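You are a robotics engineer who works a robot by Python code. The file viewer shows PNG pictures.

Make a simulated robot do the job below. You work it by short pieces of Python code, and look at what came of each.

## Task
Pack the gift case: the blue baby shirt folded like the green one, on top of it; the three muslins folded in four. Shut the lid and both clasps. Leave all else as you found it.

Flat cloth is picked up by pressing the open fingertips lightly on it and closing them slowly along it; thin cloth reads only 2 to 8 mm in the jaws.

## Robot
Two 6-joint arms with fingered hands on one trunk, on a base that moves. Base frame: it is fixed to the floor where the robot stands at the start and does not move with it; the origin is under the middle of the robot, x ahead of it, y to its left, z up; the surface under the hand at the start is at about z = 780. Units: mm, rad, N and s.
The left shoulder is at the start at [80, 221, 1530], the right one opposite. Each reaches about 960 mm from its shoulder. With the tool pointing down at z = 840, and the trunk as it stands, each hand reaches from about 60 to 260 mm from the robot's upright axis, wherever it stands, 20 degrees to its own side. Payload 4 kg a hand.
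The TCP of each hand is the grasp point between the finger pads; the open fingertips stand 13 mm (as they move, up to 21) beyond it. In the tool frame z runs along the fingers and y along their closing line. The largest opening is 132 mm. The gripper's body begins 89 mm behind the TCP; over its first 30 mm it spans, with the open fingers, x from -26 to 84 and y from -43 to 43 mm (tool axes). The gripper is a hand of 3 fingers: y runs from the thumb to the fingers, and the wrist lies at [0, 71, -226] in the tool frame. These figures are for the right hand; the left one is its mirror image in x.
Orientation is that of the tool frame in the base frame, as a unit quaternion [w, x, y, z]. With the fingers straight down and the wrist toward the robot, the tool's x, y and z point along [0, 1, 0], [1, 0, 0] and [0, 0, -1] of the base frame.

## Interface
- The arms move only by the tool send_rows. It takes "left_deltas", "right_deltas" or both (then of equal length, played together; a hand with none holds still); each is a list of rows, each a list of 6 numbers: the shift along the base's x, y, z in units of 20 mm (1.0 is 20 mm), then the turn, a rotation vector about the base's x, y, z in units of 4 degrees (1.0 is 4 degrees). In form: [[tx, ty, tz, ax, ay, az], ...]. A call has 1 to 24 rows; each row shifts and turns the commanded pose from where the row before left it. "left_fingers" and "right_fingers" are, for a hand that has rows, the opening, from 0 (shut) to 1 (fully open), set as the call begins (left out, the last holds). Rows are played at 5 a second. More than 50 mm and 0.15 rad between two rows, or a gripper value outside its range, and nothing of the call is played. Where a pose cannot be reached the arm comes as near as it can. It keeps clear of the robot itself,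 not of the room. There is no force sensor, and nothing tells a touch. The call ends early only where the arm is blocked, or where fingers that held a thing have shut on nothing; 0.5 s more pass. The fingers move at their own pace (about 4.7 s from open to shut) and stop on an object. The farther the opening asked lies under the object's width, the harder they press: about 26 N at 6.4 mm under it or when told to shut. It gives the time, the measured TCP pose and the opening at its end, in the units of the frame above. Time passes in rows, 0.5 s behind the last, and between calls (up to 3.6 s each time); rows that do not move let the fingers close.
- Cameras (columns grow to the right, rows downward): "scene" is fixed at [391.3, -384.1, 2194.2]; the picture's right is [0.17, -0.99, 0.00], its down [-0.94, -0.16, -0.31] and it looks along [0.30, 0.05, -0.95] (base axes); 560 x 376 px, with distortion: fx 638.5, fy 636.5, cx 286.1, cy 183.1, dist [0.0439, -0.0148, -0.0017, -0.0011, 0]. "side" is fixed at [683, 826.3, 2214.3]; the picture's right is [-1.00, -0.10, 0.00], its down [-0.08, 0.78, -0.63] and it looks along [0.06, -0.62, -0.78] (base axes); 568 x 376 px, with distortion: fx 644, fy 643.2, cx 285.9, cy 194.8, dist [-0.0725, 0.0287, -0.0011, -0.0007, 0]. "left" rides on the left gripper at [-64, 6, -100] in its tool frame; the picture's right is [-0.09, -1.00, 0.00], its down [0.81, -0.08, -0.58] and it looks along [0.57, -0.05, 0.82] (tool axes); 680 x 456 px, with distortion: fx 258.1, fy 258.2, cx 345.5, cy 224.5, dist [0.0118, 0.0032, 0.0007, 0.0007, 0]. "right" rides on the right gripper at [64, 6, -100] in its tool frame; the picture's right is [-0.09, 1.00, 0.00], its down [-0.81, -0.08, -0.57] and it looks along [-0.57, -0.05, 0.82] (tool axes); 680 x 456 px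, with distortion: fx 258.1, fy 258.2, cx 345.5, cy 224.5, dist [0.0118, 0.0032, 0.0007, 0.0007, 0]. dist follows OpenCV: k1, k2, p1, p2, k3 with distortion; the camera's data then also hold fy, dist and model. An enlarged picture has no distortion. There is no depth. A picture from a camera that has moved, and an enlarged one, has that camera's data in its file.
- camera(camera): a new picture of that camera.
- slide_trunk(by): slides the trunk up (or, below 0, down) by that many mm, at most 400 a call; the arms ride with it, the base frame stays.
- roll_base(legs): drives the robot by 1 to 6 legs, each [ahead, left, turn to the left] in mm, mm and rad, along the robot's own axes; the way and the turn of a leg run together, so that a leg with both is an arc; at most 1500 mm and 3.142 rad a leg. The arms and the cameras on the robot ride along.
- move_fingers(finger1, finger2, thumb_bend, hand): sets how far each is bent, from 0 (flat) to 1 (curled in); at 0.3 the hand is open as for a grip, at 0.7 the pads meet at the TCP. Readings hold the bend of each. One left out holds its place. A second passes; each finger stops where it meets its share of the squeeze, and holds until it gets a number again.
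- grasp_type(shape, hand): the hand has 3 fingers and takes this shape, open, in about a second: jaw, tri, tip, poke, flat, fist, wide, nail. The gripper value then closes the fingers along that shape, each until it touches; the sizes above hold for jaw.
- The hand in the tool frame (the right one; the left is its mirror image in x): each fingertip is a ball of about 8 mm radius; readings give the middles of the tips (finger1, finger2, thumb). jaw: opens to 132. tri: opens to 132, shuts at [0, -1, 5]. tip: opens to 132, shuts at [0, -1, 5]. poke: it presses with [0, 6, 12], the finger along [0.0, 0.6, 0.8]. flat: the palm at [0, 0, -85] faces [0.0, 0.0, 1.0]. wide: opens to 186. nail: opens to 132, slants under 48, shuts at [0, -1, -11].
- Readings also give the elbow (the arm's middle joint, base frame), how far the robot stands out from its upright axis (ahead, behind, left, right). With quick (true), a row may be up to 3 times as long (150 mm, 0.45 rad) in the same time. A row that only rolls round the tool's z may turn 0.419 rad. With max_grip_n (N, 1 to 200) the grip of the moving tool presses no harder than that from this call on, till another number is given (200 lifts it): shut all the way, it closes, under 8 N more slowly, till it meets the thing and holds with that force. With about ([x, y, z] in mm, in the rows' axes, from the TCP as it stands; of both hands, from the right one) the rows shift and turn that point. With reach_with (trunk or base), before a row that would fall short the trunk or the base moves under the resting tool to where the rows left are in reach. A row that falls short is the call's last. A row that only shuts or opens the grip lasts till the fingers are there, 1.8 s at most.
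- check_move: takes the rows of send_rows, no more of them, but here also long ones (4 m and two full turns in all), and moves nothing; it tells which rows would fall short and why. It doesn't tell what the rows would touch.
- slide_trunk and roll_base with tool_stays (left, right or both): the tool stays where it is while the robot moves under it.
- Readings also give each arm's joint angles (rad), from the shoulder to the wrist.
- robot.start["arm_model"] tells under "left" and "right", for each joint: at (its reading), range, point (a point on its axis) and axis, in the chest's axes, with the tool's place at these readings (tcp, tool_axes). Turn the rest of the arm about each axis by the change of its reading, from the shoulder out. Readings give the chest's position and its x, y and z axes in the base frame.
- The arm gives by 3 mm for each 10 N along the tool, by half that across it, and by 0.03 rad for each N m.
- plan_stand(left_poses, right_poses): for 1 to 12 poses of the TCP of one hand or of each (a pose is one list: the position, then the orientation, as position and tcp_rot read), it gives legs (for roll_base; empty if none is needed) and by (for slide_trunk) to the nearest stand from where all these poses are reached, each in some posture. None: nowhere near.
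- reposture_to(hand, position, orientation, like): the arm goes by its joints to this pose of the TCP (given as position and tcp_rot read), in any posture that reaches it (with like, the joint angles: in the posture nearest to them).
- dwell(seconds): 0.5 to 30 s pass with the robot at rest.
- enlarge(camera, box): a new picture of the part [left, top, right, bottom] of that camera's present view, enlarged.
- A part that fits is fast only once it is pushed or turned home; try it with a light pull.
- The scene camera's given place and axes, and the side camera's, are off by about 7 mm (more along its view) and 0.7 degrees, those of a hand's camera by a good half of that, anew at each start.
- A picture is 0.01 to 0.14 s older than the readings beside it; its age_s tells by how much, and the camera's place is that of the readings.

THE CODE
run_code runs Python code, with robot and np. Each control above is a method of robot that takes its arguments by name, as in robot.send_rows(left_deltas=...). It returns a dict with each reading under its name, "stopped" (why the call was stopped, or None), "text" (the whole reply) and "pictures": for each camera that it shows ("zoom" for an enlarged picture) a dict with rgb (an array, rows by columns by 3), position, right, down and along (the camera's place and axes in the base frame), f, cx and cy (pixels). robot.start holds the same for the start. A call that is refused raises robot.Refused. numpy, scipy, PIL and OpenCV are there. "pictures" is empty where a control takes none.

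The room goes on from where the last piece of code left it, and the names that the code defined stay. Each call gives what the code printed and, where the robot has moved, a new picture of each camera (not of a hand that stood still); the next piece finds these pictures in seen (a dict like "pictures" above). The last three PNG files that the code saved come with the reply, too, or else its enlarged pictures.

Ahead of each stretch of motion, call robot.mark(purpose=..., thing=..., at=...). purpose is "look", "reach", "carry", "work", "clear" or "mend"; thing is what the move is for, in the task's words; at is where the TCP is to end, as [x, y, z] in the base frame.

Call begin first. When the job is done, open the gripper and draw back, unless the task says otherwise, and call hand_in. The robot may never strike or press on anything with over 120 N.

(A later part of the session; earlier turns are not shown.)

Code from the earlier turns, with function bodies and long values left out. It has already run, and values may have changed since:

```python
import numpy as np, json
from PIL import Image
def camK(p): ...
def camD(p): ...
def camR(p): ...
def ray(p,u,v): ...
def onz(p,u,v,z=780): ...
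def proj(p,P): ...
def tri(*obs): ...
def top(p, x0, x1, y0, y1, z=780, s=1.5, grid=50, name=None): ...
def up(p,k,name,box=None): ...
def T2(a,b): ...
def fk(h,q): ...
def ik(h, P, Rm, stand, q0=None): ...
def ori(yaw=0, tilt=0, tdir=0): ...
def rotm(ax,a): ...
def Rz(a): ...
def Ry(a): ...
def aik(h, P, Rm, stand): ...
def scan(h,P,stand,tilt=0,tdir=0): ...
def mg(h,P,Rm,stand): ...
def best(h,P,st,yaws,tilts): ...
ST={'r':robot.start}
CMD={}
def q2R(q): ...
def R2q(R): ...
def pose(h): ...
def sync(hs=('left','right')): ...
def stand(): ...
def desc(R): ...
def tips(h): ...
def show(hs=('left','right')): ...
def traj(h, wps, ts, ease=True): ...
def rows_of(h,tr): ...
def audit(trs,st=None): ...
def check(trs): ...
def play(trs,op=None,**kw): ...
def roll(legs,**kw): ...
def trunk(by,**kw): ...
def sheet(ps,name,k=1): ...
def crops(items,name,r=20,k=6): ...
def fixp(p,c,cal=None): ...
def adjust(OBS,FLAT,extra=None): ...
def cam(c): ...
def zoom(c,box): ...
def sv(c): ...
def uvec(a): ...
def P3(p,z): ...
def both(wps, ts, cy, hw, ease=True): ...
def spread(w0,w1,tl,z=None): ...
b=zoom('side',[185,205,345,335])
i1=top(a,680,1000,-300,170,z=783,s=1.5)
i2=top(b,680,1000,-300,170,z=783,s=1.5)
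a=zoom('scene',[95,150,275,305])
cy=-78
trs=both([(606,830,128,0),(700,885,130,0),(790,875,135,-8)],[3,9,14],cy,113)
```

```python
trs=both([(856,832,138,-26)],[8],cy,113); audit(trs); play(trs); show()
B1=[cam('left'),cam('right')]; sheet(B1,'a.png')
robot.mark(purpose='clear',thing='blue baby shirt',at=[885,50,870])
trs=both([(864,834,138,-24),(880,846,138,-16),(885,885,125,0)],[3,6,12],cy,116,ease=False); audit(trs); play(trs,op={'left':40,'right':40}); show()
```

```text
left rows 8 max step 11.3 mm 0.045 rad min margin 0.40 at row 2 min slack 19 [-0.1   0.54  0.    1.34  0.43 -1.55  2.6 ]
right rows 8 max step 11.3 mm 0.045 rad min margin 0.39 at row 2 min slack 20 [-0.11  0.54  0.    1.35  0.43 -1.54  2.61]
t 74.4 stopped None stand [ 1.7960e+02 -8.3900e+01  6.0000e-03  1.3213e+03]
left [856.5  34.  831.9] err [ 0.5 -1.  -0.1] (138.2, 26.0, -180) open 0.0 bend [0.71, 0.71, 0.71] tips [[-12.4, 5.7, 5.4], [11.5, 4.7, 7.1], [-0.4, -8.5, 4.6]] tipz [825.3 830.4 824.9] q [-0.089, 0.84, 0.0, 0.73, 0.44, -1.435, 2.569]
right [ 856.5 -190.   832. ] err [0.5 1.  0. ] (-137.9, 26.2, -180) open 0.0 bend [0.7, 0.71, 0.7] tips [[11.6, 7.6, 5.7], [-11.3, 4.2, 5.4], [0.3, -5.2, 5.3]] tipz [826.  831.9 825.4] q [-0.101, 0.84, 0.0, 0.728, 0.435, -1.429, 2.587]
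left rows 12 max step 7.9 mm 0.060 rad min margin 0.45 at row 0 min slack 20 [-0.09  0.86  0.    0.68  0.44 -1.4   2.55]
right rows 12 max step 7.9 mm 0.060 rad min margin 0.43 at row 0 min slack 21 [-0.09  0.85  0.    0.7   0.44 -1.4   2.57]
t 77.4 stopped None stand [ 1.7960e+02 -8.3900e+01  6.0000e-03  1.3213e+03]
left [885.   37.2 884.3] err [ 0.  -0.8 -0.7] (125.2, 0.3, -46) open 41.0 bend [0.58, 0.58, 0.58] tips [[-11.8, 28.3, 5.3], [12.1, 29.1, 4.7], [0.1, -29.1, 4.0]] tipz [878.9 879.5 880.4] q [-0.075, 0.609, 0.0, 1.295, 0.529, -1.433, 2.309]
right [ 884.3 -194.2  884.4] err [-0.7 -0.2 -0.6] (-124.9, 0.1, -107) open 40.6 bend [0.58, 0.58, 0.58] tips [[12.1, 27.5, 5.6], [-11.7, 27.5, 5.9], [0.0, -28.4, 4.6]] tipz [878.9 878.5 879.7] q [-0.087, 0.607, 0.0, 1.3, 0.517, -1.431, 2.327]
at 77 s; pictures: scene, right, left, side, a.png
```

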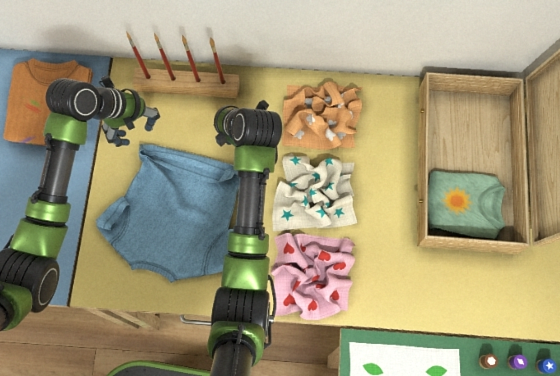

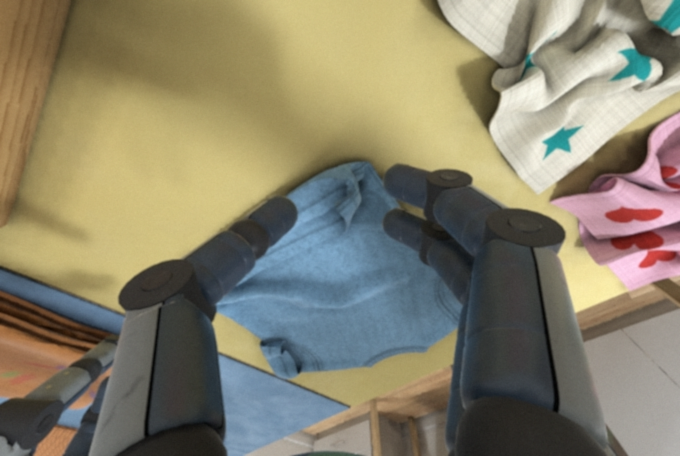

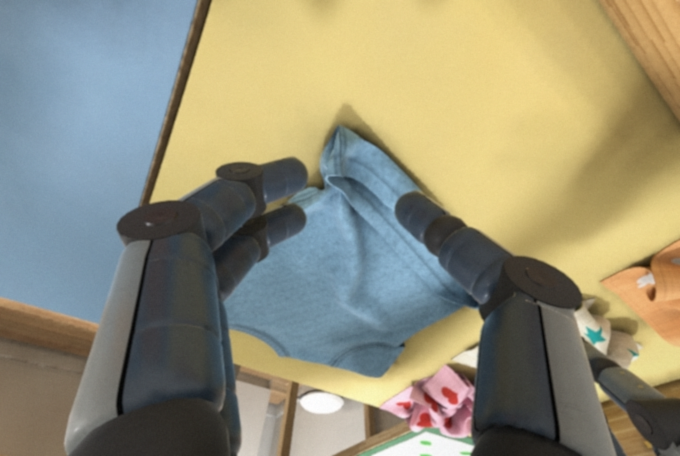

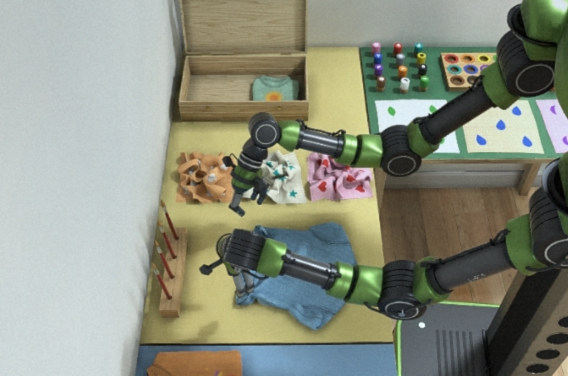

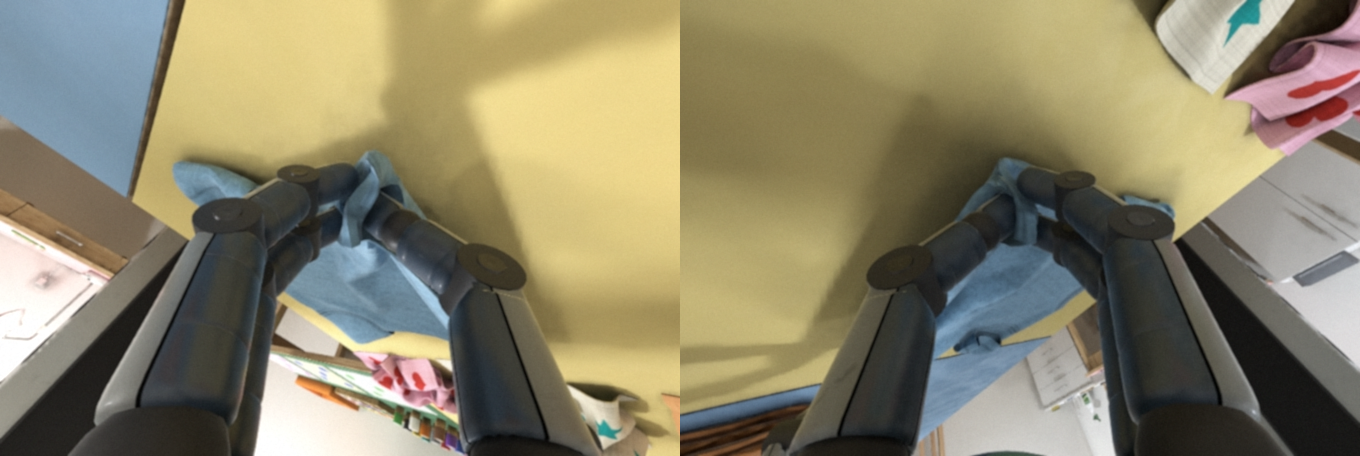

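```python
a=zoom('scene',[90,135,270,290]); b=zoom('side',[215,205,375,335]); sheet([a,b],'a.png',1.3)
i1=top(a,540,940,-300,170,z=784,s=1.5); i2=top(b,540,940,-300,170,z=784,s=1.5); Image.fromarray(np.concatenate([i1,i2],1)).save('b.png')
zl=zoom('left',[285,115,485,315]); zr=zoom('right',[215,145,415,315]); sheet([zl,zr],'c.png')
```

```text
at 77 s; pictures: a.png, b.png, c.png
```

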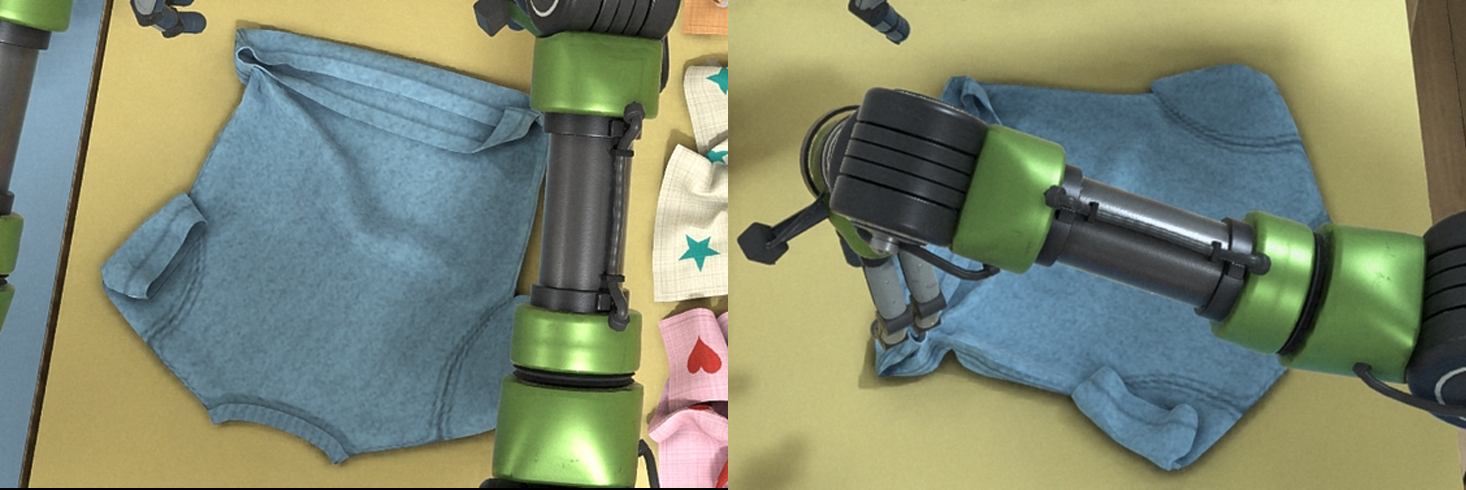

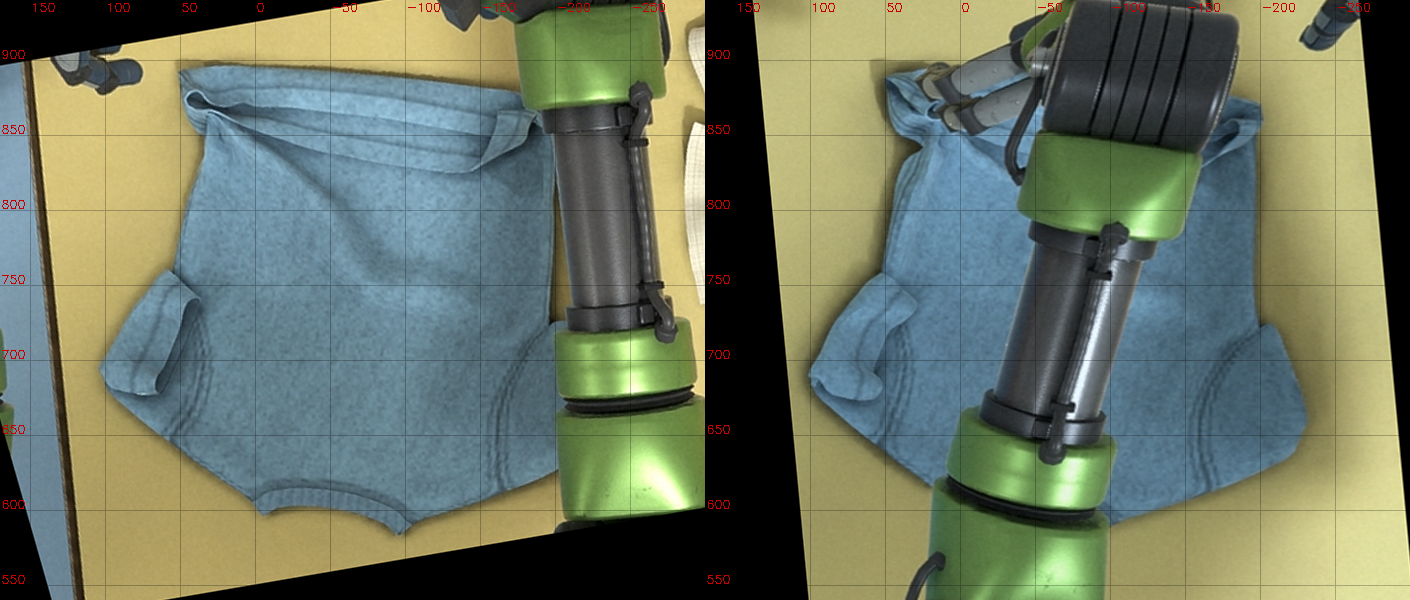

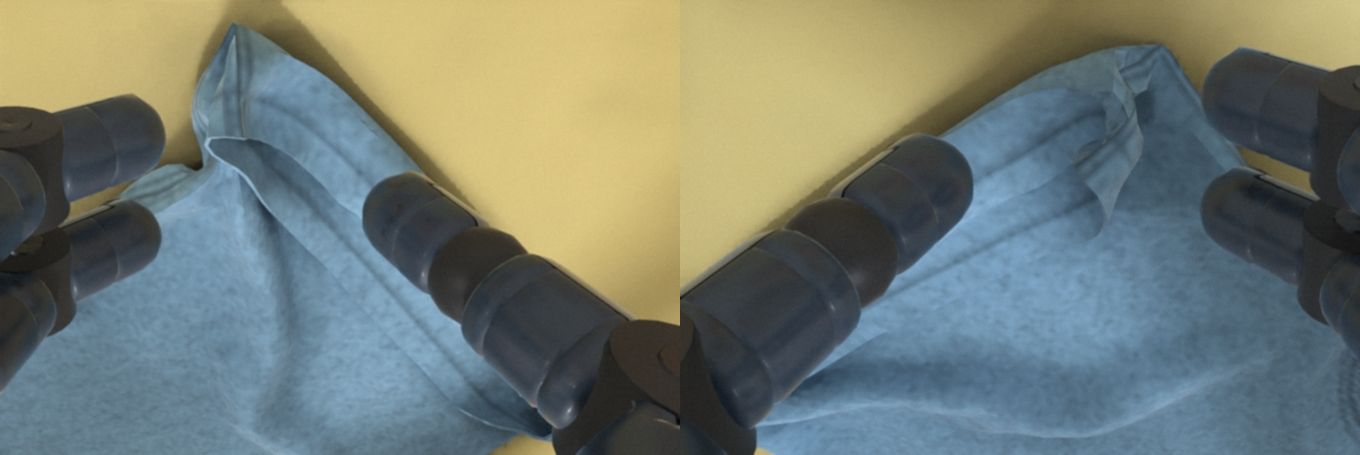

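```python
robot.mark(purpose='mend',thing='blue baby shirt',at=[851,-72,797])
HLp=np.array([636,-56,793.5]); SWp=np.array([851,-72,797.])
trs={'left':traj('left',[((760,10,885),ori(105)),(HLp+[5,2,40],ori(84)),(HLp,None)],[6,13,19]),
     'right':traj('right',[((875,-160,885),ori(-115)),(SWp+[0,-3,40],ori(-98)),(SWp,None)],[6,13,19])}
audit(trs); check(trs)
print(mg('left',HLp-[55,-4,0],ori(84),stand()),mg('right',SWp+[62,-6,-3],ori(-98),stand()),mg('right',SWp+[62,-6,-3],ori(-98,6),stand()))
```

```text
left rows 19 max step 27.7 mm 0.061 rad min margin 0.24 at row 8 min slack 107 [-0.21  0.22  0.    1.85  0.68 -1.77  2.12]
right rows 19 max step 19.7 mm 0.045 rad min margin 0.53 at row 6 min slack 49 [-0.14  0.63  0.    1.25  0.59 -1.48  2.18]
every row is in reach
left fingertips at the last pose, as now bent (base frame): [[651.0, -30.0, 788.0], [627.0, -27.0, 788.0], [634.0, -86.0, 789.0]]
right fingertips at the last pose, as now bent (base frame): [[859.0, -101.0, 791.0], [835.0, -98.0, 791.0], [855.0, -43.0, 792.0]]
 0.34/ 258 -1.00/  -5  0.58/  15
at 77 s; pictures: scene, side
```

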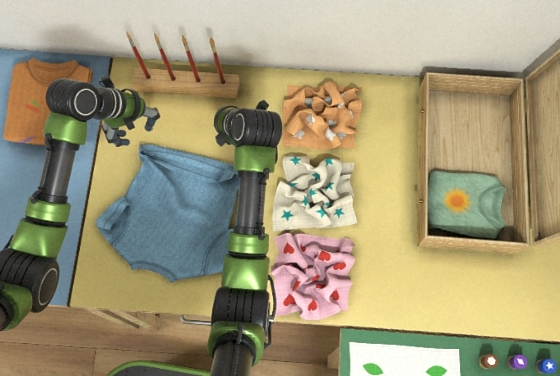

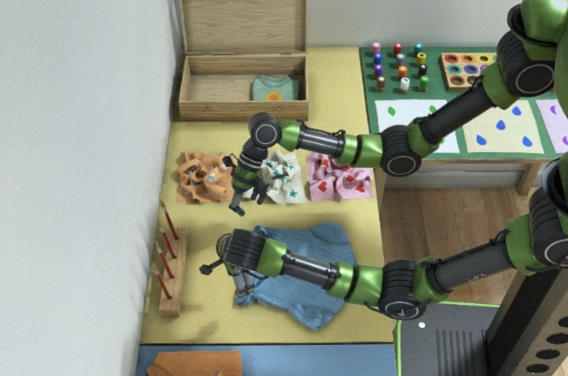

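```python
trs={'left':traj('left',[((760,10,885),ori(105)),(HLp+[0,0,85],ori(84))],[7,15]),
     'right':traj('right',[((872,-150,885),ori(-113)),(SWp+[0,0,82],ori(-98))],[7,15])}
play(trs,op={'left':132,'right':132}); trunk(-50)
trs={'left':traj('left',[(HLp,ori(84))],[6]),'right':traj('right',[(SWp,ori(-98))],[6])}
audit(trs); play(trs); show()
```

```text
left rows 6 max step 7.0 mm 0.001 rad min margin 0.16 at row 0 min slack 245 [-0.32  0.14  0.    1.97  0.72 -1.85  2.08]
right rows 6 max step 6.4 mm 0.001 rad min margin 0.49 at row 0 min slack 70 [-0.27  0.66  0.    1.17  0.63 -1.51  2.05]
t 84.8 stopped None stand [ 1.7970e+02 -8.3900e+01  6.0000e-03  1.2713e+03]
left [635.9 -56.7 794.7] err [-0.1 -0.7  1.2] (83.9, 0.1, 87) open 131.8 bend [0.3, 0.3, 0.3] tips [[-11.6, 74.4, 5.6], [11.8, 73.3, 5.0], [0.3, -74.1, 4.0]] tipz [789.2 789.8 790.6] q [-0.316, 0.106, 0.0, 1.929, 0.7, -1.798, 2.023]
right [850.3 -72.1 796.5] err [-0.7 -0.1 -0.5] (-97.9, 0.3, -49) open 131.8 bend [0.3, 0.3, 0.29] tips [[12.2, 74.6, 4.6], [-11.9, 74.1, 5.0], [-0.1, -74.9, 4.4]] tipz [792.2 791.7 791.8] q [-0.274, 0.644, 0.0, 1.122, 0.628, -1.463, 2.014]
at 85 s; pictures: scene, right, left, side
```

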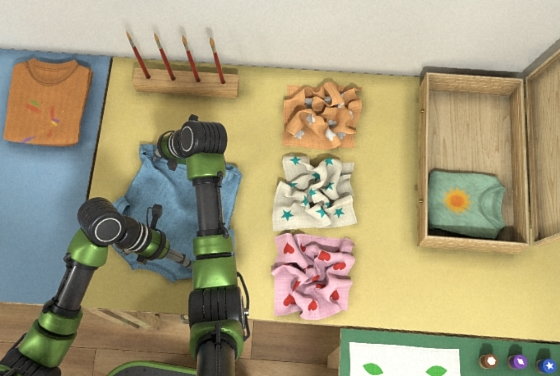

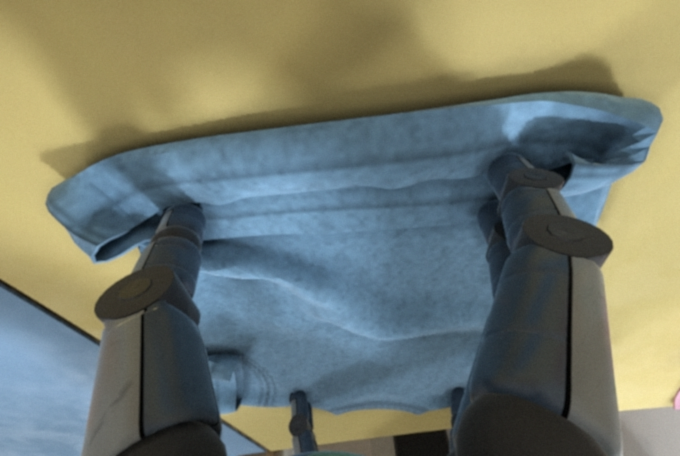

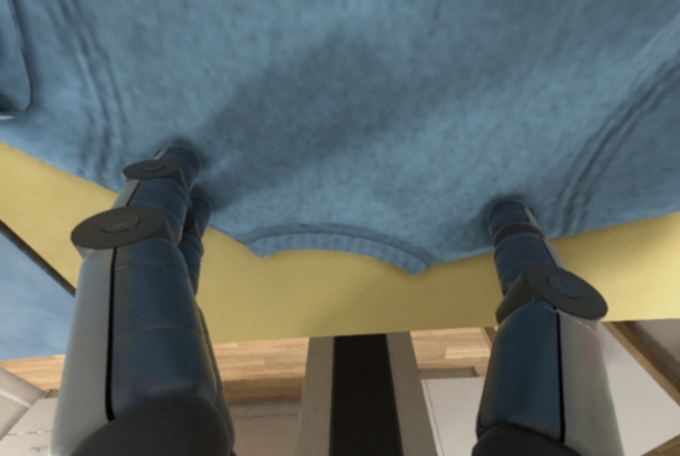

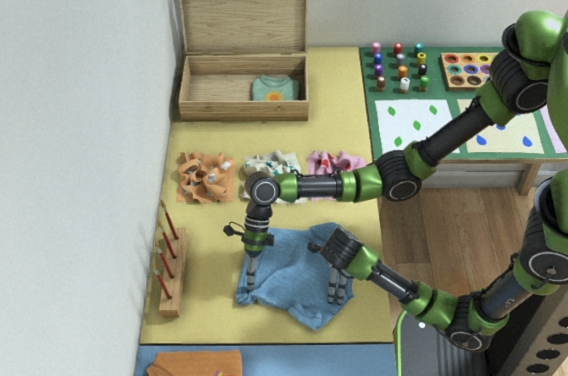

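```python
robot.mark(purpose='work',thing='blue baby shirt',at=[915,-78,795])
trs={'left':traj('left',[(HLp+[0,0,-1],None),(HLp+[-22,0,-1],None)],[1,7]),'right':traj('right',[(SWp+[0,0,-2],None),(SWp+[30,-2,-2],None)],[1,7])}
play(trs); show()
```

```text
t 86.9 stopped None stand [ 1.7970e+02 -8.3900e+01  6.0000e-03  1.2713e+03]
left [614.9 -56.1 794.4] err [ 0.9 -0.1  1.9] (83.9, 0.3, -30) open 131.8 bend [0.3, 0.3, 0.28] tips [[-11.9, 74.5, 5.1], [11.8, 73.3, 5.0], [0.3, -74.1, 4.0]] tipz [789.2 789.2 790.5] q [-0.33, 0.052, 0.0, 1.991, 0.698, -1.792, 2.037]
right [879.4 -72.8 795.5] err [-1.6  1.2  0.5] (-97.8, 0.3, -157) open 131.8 bend [0.3, 0.3, 0.22] tips [[12.2, 74.6, 4.6], [-11.9, 74.1, 5.0], [-0.1, -76.3, 4.0]] tipz [791.  790.7 791.3] q [-0.258, 0.752, 0.0, 0.929, 0.642, -1.407, 1.951]
at 87 s; pictures: scene, right, left, side
```

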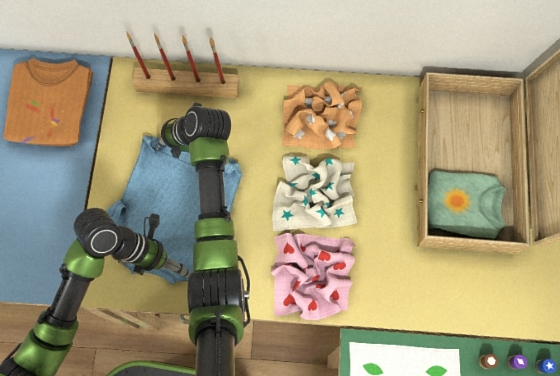

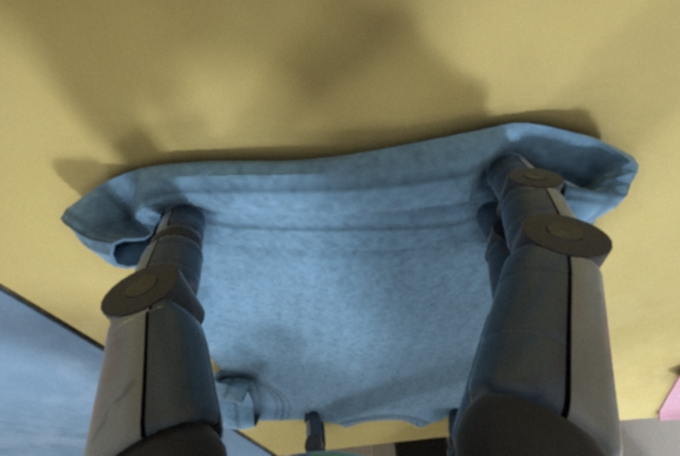

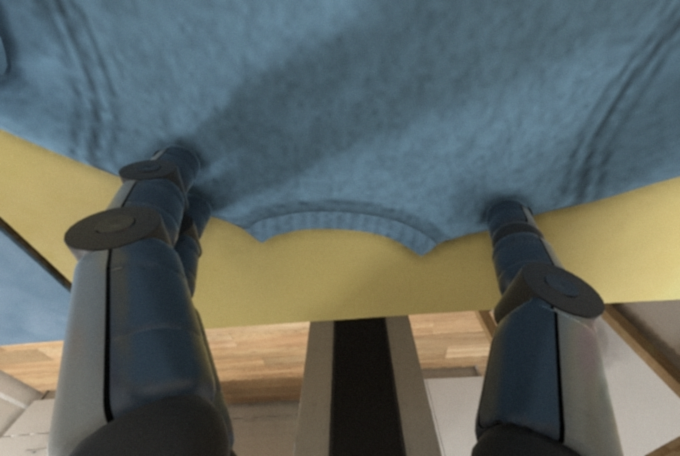

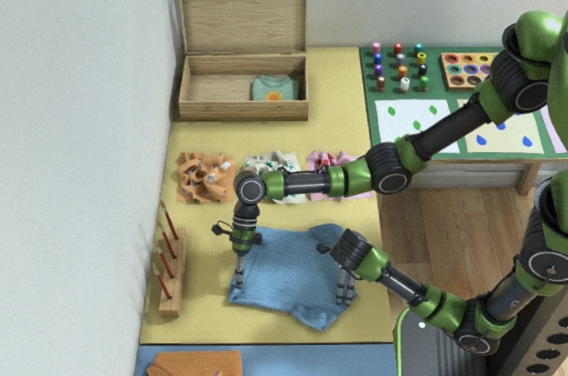

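```python
trs={'left':traj('left',[(HLp+[-22,0,-2.5],None),(HLp+[-22,0,-2.5],None)],[1,12]),'right':traj('right',[(SWp+[33,-2,-1],None),(SWp+[98,-6,-0.5],ori(-100,8))],[1,12])}
audit(trs); play(trs); show()
```

```text
left rows 12 max step 1.0 mm 0.000 rad min margin 0.23 at row 0 min slack 261 [-0.34  0.05  0.    1.97  0.7  -1.78  2.03]
right rows 12 max step 8.7 mm 0.014 rad min margin 0.54 at row 11 min slack 12 [-0.23  0.93  0.    0.58  0.67 -1.15  1.76]
t 90.7 stopped None stand [ 1.7970e+02 -8.3900e+01  6.0000e-03  1.2713e+03]
left [614.4 -56.  794.1] err [0.4 0.  3.1] (83.8, 0.4, 15) open 131.5 bend [0.3, 0.3, 0.3] tips [[-11.8, 73.9, 5.1], [11.8, 73.3, 5.0], [0.3, -74.1, 4.0]] tipz [789.2 789.2 789.9] q [-0.333, 0.051, 0.0, 1.991, 0.696, -1.792, 2.035]
right [947.6 -77.7 796. ] err [-1.4  0.3 -0.5] (-100.1, 7.7, -5) open 131.5 bend [0.3, 0.3, 0.3] tips [[12.2, 74.6, 4.6], [-11.9, 74.1, 5.0], [-0.1, -74.7, 4.2]] tipz [792.2 788.6 792.7] q [-0.241, 0.92, 0.0, 0.606, 0.646, -1.166, 1.791]
at 91 s; pictures: scene, right, side
```

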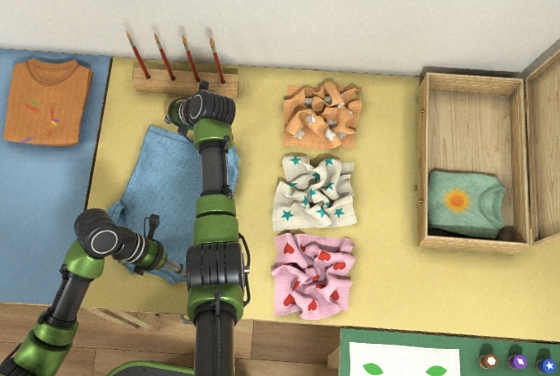

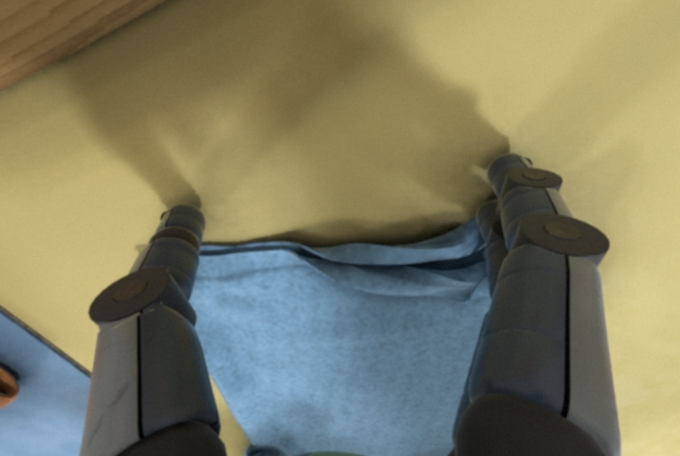

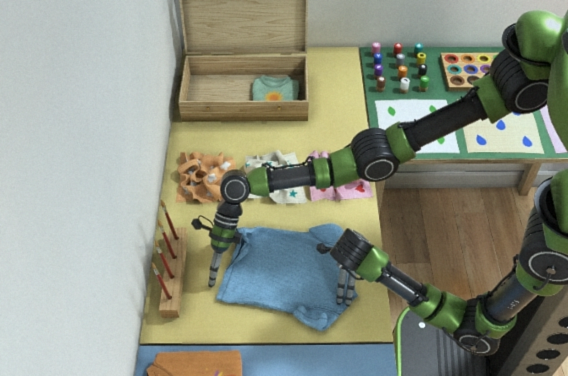

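```python
a=zoom('scene',[95,105,275,260]); b=zoom('side',[205,205,365,335]); sheet([a,b],'a.png',1.3)
i1=top(a,540,980,-300,170,z=784,s=1.5); i2=top(b,540,980,-300,170,z=784,s=1.5); Image.fromarray(np.concatenate([i1,i2],1)).save('b.png')
zd=zoom('side',[215,212,285,262]); zs=zoom('scene',[200,128,265,178]); sheet([zd,zs],'c.png',1.2)
```

```text
at 91 s; pictures: a.png, b.png, c.png
```

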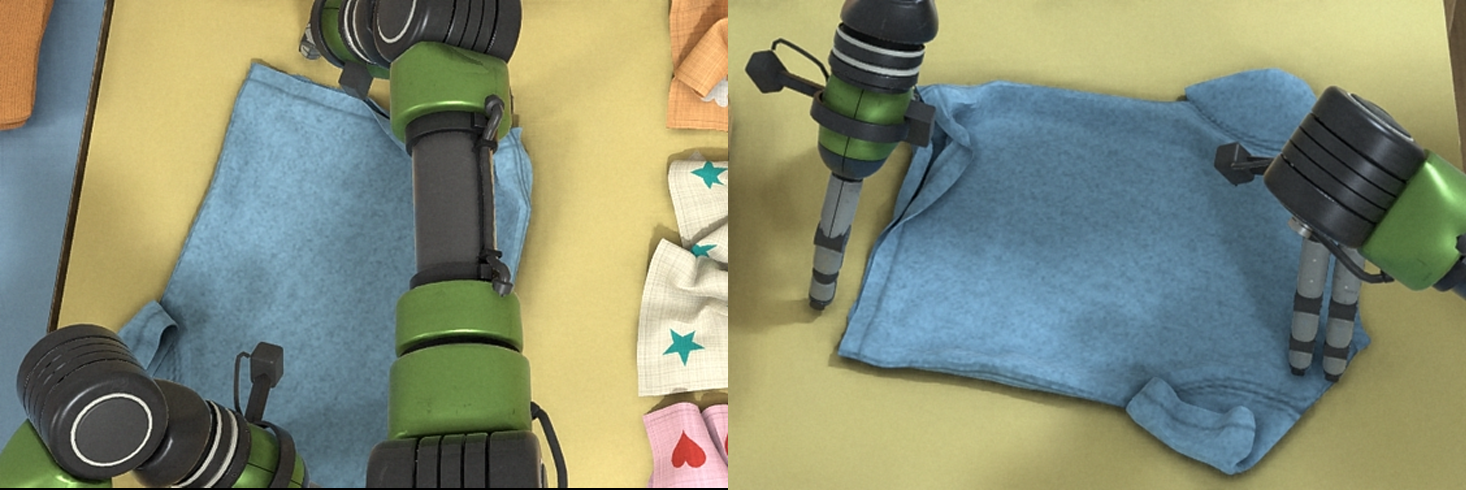

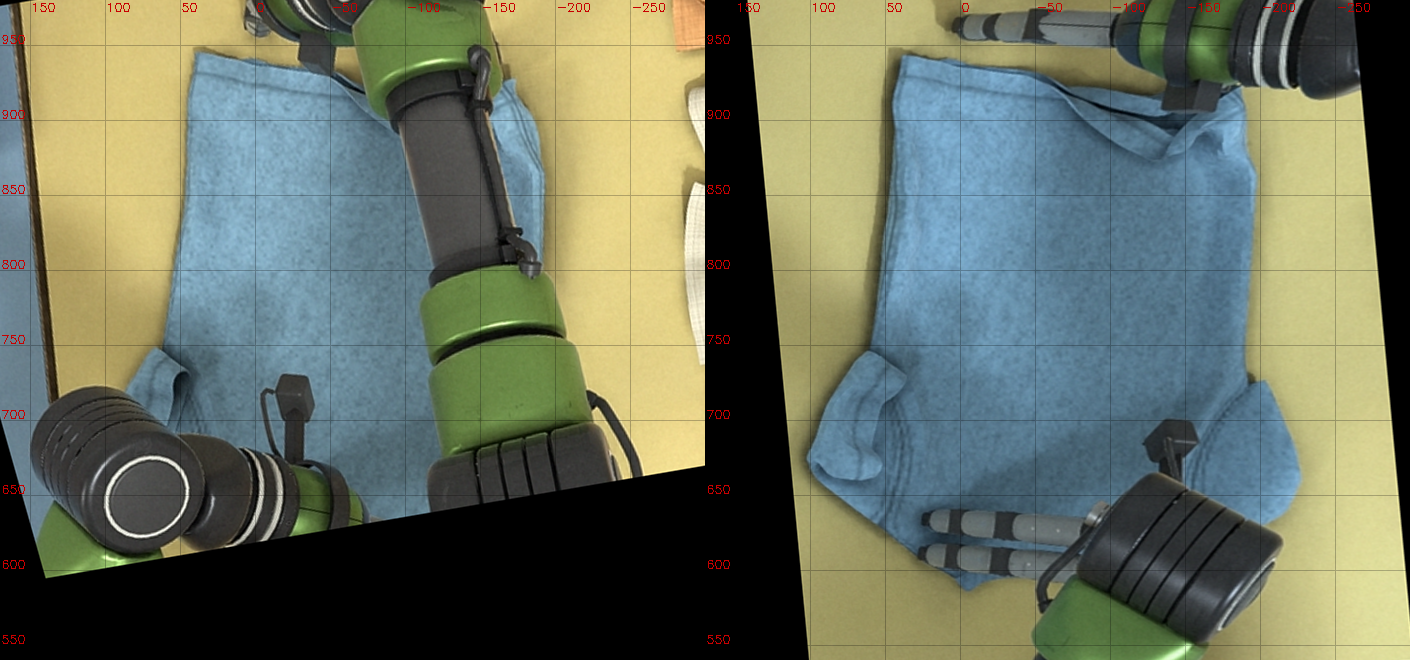

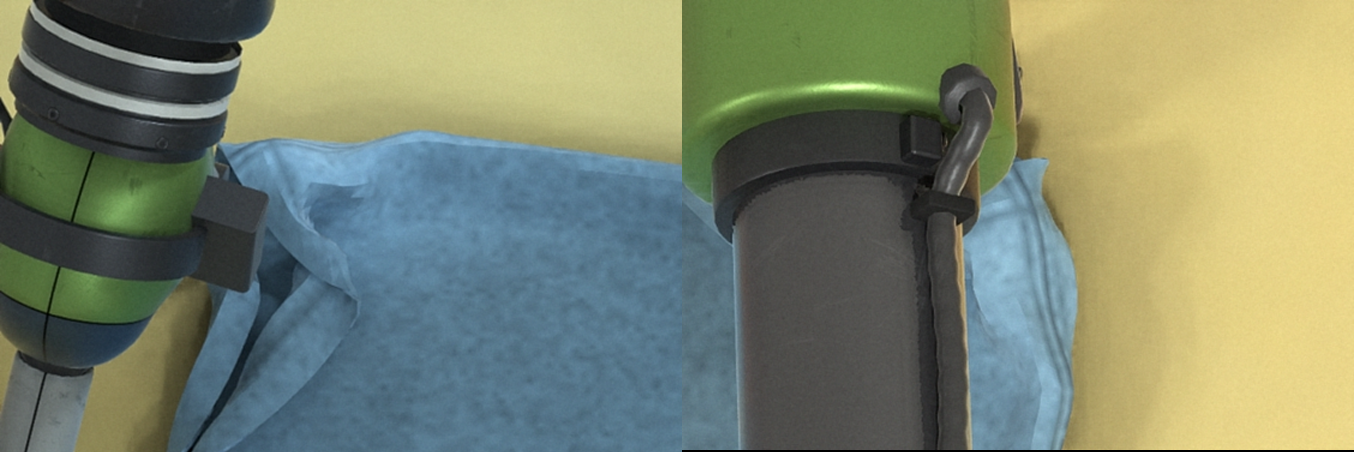

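```python
robot.mark(purpose='reach',thing='blue baby shirt',at=[655,-210,840])
pl,pr=CMD['left'][0],CMD['right'][0]
trs={'left':traj('left',[(pl+[0,0,35],None),((640,-150,850),ori(90)),((655,-205,845),ori(92))],[3,11,18]),
     'right':traj('right',[(pr+[6,0,30],None),((925,-140,850),ori(-98,3)),((900,-178,845),ori(-96))],[3,11,18])}
audit(trs); check(trs)
```

```text
left rows 18 max step 17.4 mm 0.014 rad min margin 0.15 at row 3 min slack 202 [-0.34  0.1   0.    2.04  0.71 -1.86  2.12]
right rows 18 max step 12.5 mm 0.012 rad min margin 0.39 at row 17 min slack 13 [-0.08  0.78  0.    1.01  0.69 -1.62  1.86]
every row is in reach
left fingertips at the last pose, as now bent (base frame): [[664.0, -131.0, 839.0], [640.0, -132.0, 839.0], [657.0, -280.0, 840.0]]
right fingertips at the last pose, as now bent (base frame): [[903.0, -253.0, 840.0], [879.0, -250.0, 840.0], [907.0, -103.0, 840.0]]
at 91 s; pictures: scene, side
```

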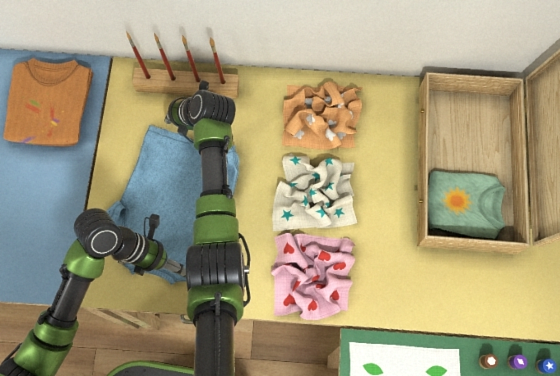

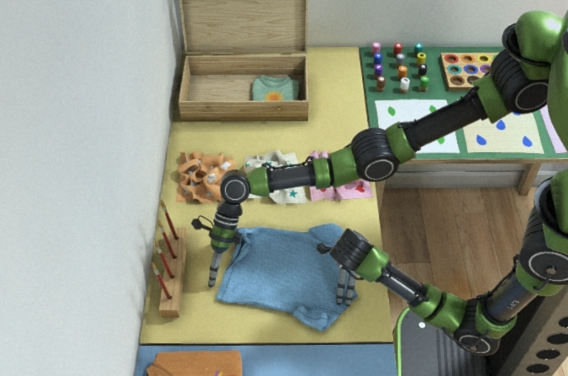

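```python
play({h:t[:2] for h,t in trs.items()})
play({h:t[2:] for h,t in trs.items()},op={'left':34,'right':28}); show()
i1=top(sv('left'),540,980,-300,170,z=784,s=1.5); i2=top(sv('right'),540,980,-300,170,z=784,s=1.5)
L1,R1=cam('left'),cam('right')
i1=top(L1,560,780,-290,-70,z=786,s=3,grid=20); i2=top(R1,780,1000,-270,-50,z=786,s=3,grid=20); Image.fromarray(np.concatenate([i1,i2],1)).save('b.png')
```

```text
t 96.3 stopped None stand [ 1.7970e+02 -8.3900e+01  6.0000e-03  1.2713e+03]
left [ 654.2 -204.9  844.1] err [-0.8  0.1 -0.9] (91.8, 0.4, -161) open 33.6 bend [0.6, 0.6, 0.6] tips [[-11.7, 25.0, 5.0], [11.8, 24.4, 5.2], [0.7, -26.4, 2.6]] tipz [839.  838.9 841.6] q [-0.609, 0.337, 0.0, 1.766, 0.548, -1.632, 2.375]
right [ 898.9 -178.5  844. ] err [-1.1 -0.5 -1. ] (-95.8, 0.1, -93) open 27.2 bend [0.62, 0.62, 0.62] tips [[11.6, 22.0, 4.8], [-11.7, 22.8, 5.3], [0.1, -22.7, 4.2]] tipz [839.2 838.7 839.8] q [-0.087, 0.766, 0.0, 1.044, 0.682, -1.63, 1.869]
at 96 s; pictures: scene, right, left, side, b.png
```

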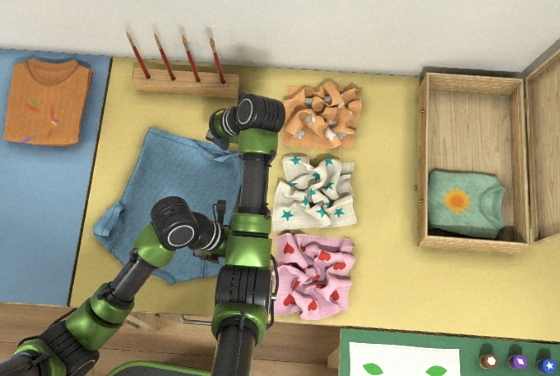

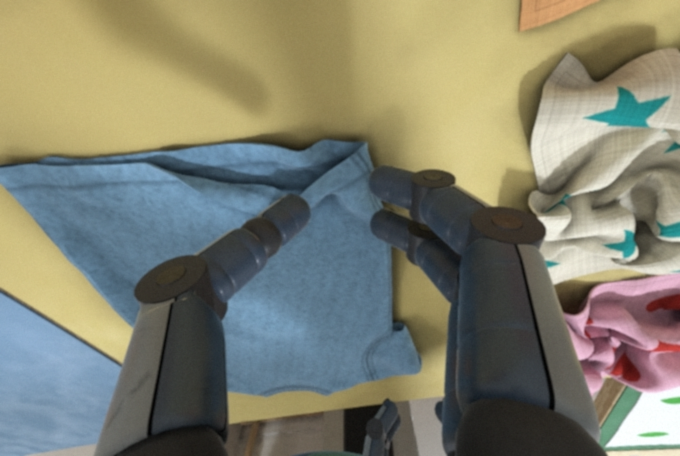

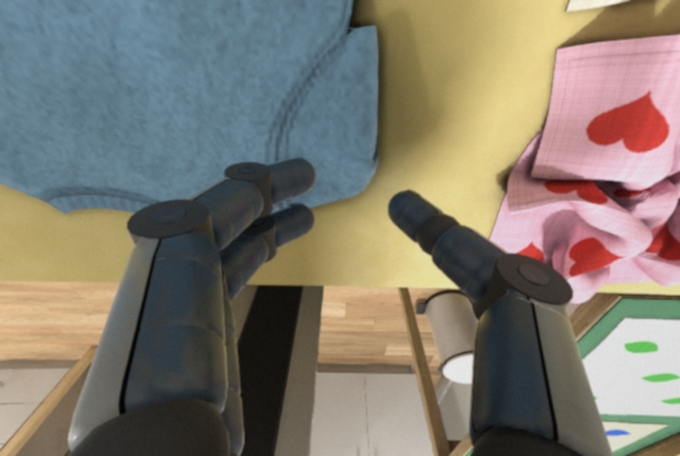

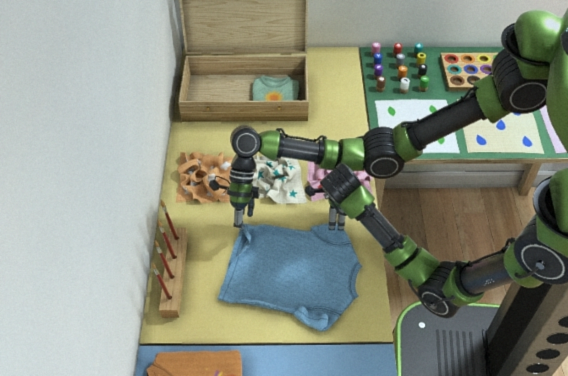

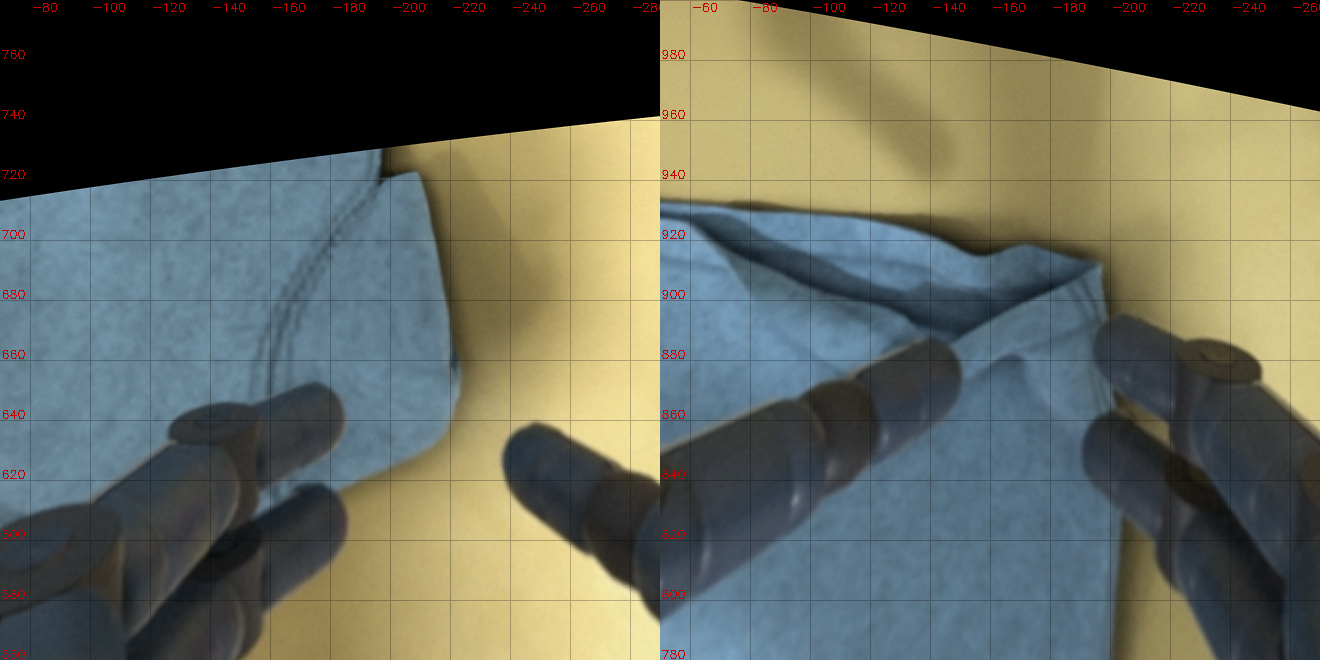

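```python
def pinch(spec,n_down=6,w=None,above=None):
    # spec: hand -> (grip TCP, R, shift while closing)
    trs={h:traj(h,[(g+[0,0,14],R),(g,R)],[n_down-3,n_down]) for h,(g,R,s) in spec.items()}
    audit(trs); play(trs,op=w); show(spec.keys())
    wmax=max(ST['r'][h+'_opening'] for h in spec); n=int(np.ceil(wmax/5.6))
    trs={}
    for h,(g,R,s) in spec.items():
        m=max(2,int(ST['r'][h+'_opening']/5.6)-1); trs[h]=traj(h,[(g+s,R),(g+s,R)],[m,n+2],ease=False)
    play(trs,op={h:0 for h in spec}); show(spec.keys())
gL=np.array([652,-218,795.]); gR=np.array([888,-196,793.3])
robot.mark(purpose='reach',thing='blue baby shirt',at=list(gR))
pinch({'left':(gL,ori(92),np.array([0,14,0.])),'right':(gR,ori(-96),np.array([1,12,0.]))},7)
robot.mark(purpose='work',thing='blue baby shirt',at=[900,-100,805])
trs={'left':traj('left',[((652,-188,835),None)],[4]),'right':traj('right',[((892,-172,822),None)],[4])}
play(trs); show()
c=zoom('left',[250,110,480,290]); d=zoom('right',[220,110,450,290]); sheet([c,d],'b.png')
```

```text
left rows 7 max step 13.0 mm 0.000 rad min margin 0.41 at row 0 min slack 176 [-0.62  0.34  0.    1.73  0.54 -1.6   2.37]
right rows 7 max step 15.2 mm 0.000 rad min margin 0.39 at row 0 min slack 52 [-0.08  0.76  0.    1.02  0.69 -1.61  1.85]
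t 98.3 stopped None stand [ 1.7960e+02 -8.3900e+01  6.0000e-03  1.2714e+03]
left [ 651.4 -217.7  796.9] err [-0.6  0.3  1.9] (91.9, 0.2, 136) open 33.9 bend [0.6, 0.6, 0.6] tips [[-11.7, 25.0, 5.0], [11.8, 24.4, 5.2], [0.7, -26.4, 2.6]] tipz [791.9 791.8 794.2] q [-0.635, 0.309, 0.0, 1.662, 0.532, -1.504, 2.327]
right [ 886.8 -195.5  795.4] err [-1.2  0.5  2.1] (-95.8, 0.3, 24) open 27.5 bend [0.62, 0.62, 0.62] tips [[11.6, 22.0, 4.8], [-11.7, 22.8, 5.3], [-0.1, -22.2, 4.0]] tipz [790.6 790.  791.4] q [-0.059, 0.705, 0.0, 1.009, 0.688, -1.573, 1.787]
t 100.5 stopped None stand [ 1.7970e+02 -8.3900e+01  6.0000e-03  1.2713e+03]
left [ 651.6 -203.2  797.2] err [-0.4  0.8  2.2] (91.8, 0.2, -134) open 0.0 bend [0.71, 0.71, 0.7] tips [[-11.4, 7.2, 2.8], [12.4, 6.4, 5.9], [0.2, -4.6, 4.9]] tipz [794.4 791.3 792.3] q [-0.609, 0.286, 0.0, 1.695, 0.545, -1.524, 2.311]
right [ 888.4 -182.6  795.8] err [-0.6  1.4  2.5] (-95.8, 0.3, 24) open 0.0 bend [0.71, 0.71, 0.7] tips [[12.8, 4.3, 6.0], [-11.8, 3.6, 6.8], [0.9, -6.7, 4.5]] tipz [789.8 788.9 791.3] q [-0.08, 0.716, 0.0, 0.995, 0.684, -1.555, 1.799]
t 101.9 stopped None stand [ 1.7970e+02 -8.3900e+01  6.0000e-03  1.2713e+03]
left [ 651.1 -186.9  834.7] err [-0.9  1.1 -0.3] (91.8, 0.4, -161) open 0.0 bend [0.71, 0.71, 0.7] tips [[-11.4, 7.2, 2.8], [12.4, 6.4, 5.9], [-0.5, -4.6, 5.6]] tipz [831.8 828.9 829.1] q [-0.581, 0.297, 0.0, 1.796, 0.56, -1.635, 2.349]
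right [ 891.  -172.1  821.5] err [-1.  -0.1 -0.5] (-95.8, 0.1, -93) open 0.0 bend [0.71, 0.71, 0.7] tips [[12.8, 4.3, 6.0], [-11.8, 3.6, 6.8], [0.9, -6.7, 4.5]] tipz [815.5 814.7 817. ] q [-0.098, 0.733, 0.0, 1.04, 0.679, -1.593, 1.854]
at 102 s; pictures: scene, right, left, side, b.png
```

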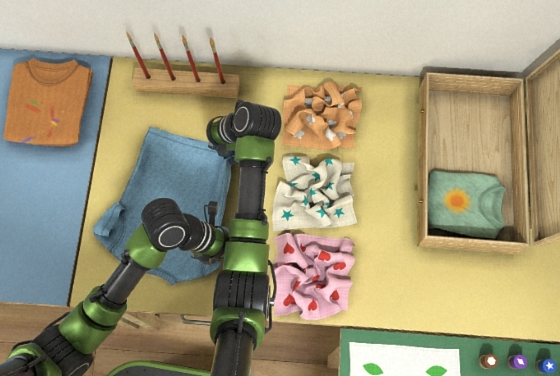

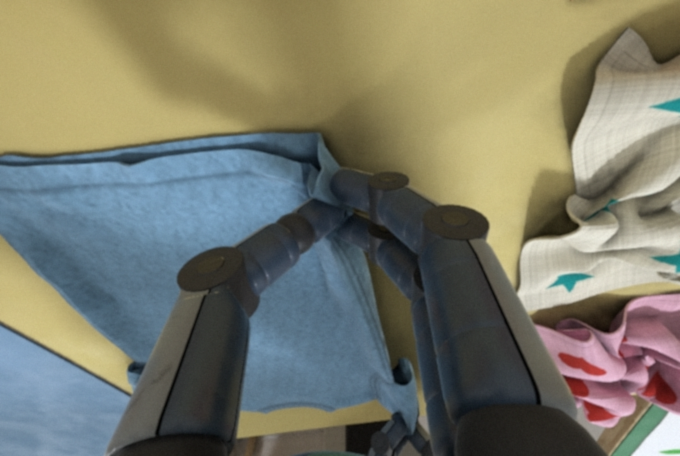

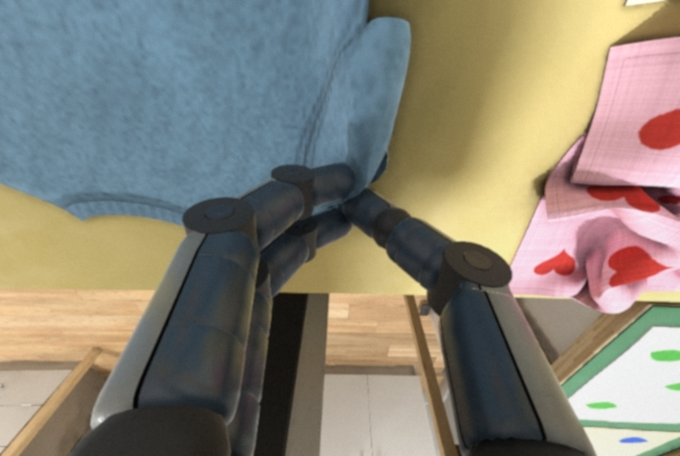

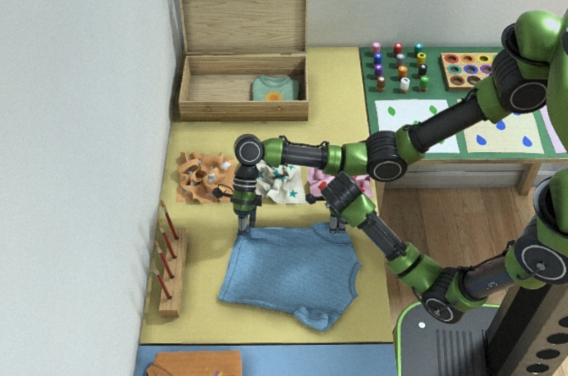

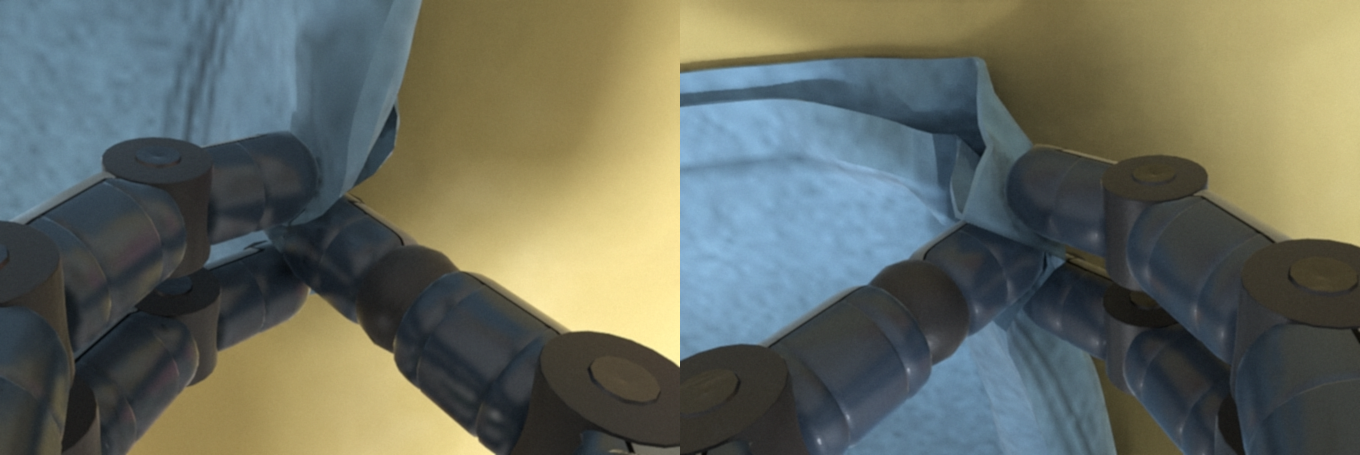

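```python
trs={'left':traj('left',[((655,-140,850),ori(90,6,-90)),((659,-90,836),ori(88,12,-90)),((661,-66,810),ori(87,14,-90))],[4,8,12]),
     'right':traj('right',[((892,-152,828),ori(-96,3,-90)),((894,-126,819),ori(-96,5,-90)),((895,-112,805),ori(-96,6,-90))],[4,8,12])}
audit(trs); play(trs); show()
a=zoom('scene',[95,115,275,290]); b=zoom('side',[205,205,375,335]); sheet([a,b],'a.png',1.3)
i1=top(a,540,980,-300,170,z=788,s=1.5); i2=top(b,540,980,-300,170,z=788,s=1.5); Image.fromarray(np.concatenate([i1,i2],1)).save('b.png')
```

```text
left rows 12 max step 15.6 mm 0.030 rad min margin 0.30 at row 8 min slack 215 [-0.25  0.15  0.    1.9   0.9  -1.71  2.07]
right rows 12 max step 8.2 mm 0.014 rad min margin 0.43 at row 0 min slack 37 [-0.1   0.75  0.    1.01  0.68 -1.58  1.85]
t 105.6 stopped None stand [ 1.7970e+02 -8.3900e+01  6.0000e-03  1.2713e+03]
left [660.5 -65.7 809. ] err [-0.5  0.3 -1. ] (87.0, 14.2, -91) open 0.0 bend [0.71, 0.71, 0.7] tips [[-11.4, 7.2, 2.8], [12.4, 6.4, 5.9], [-0.5, -4.6, 5.6]] tipz [804.6 801.6 804.7] q [-0.197, 0.12, 0.0, 1.88, 0.942, -1.705, 1.991]
right [ 893.8 -111.9  804.3] err [-1.2  0.1 -0.7] (-95.7, 6.0, -92) open 0.0 bend [0.71, 0.71, 0.7] tips [[12.8, 4.3, 6.0], [-11.8, 3.6, 6.8], [0.9, -6.7, 4.5]] tipz [798.9 797.8 799.1] q [-0.227, 0.799, 0.0, 0.887, 0.559, -1.475, 1.904]
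at 106 s; pictures: scene, right, left, side, a.png, b.png
```

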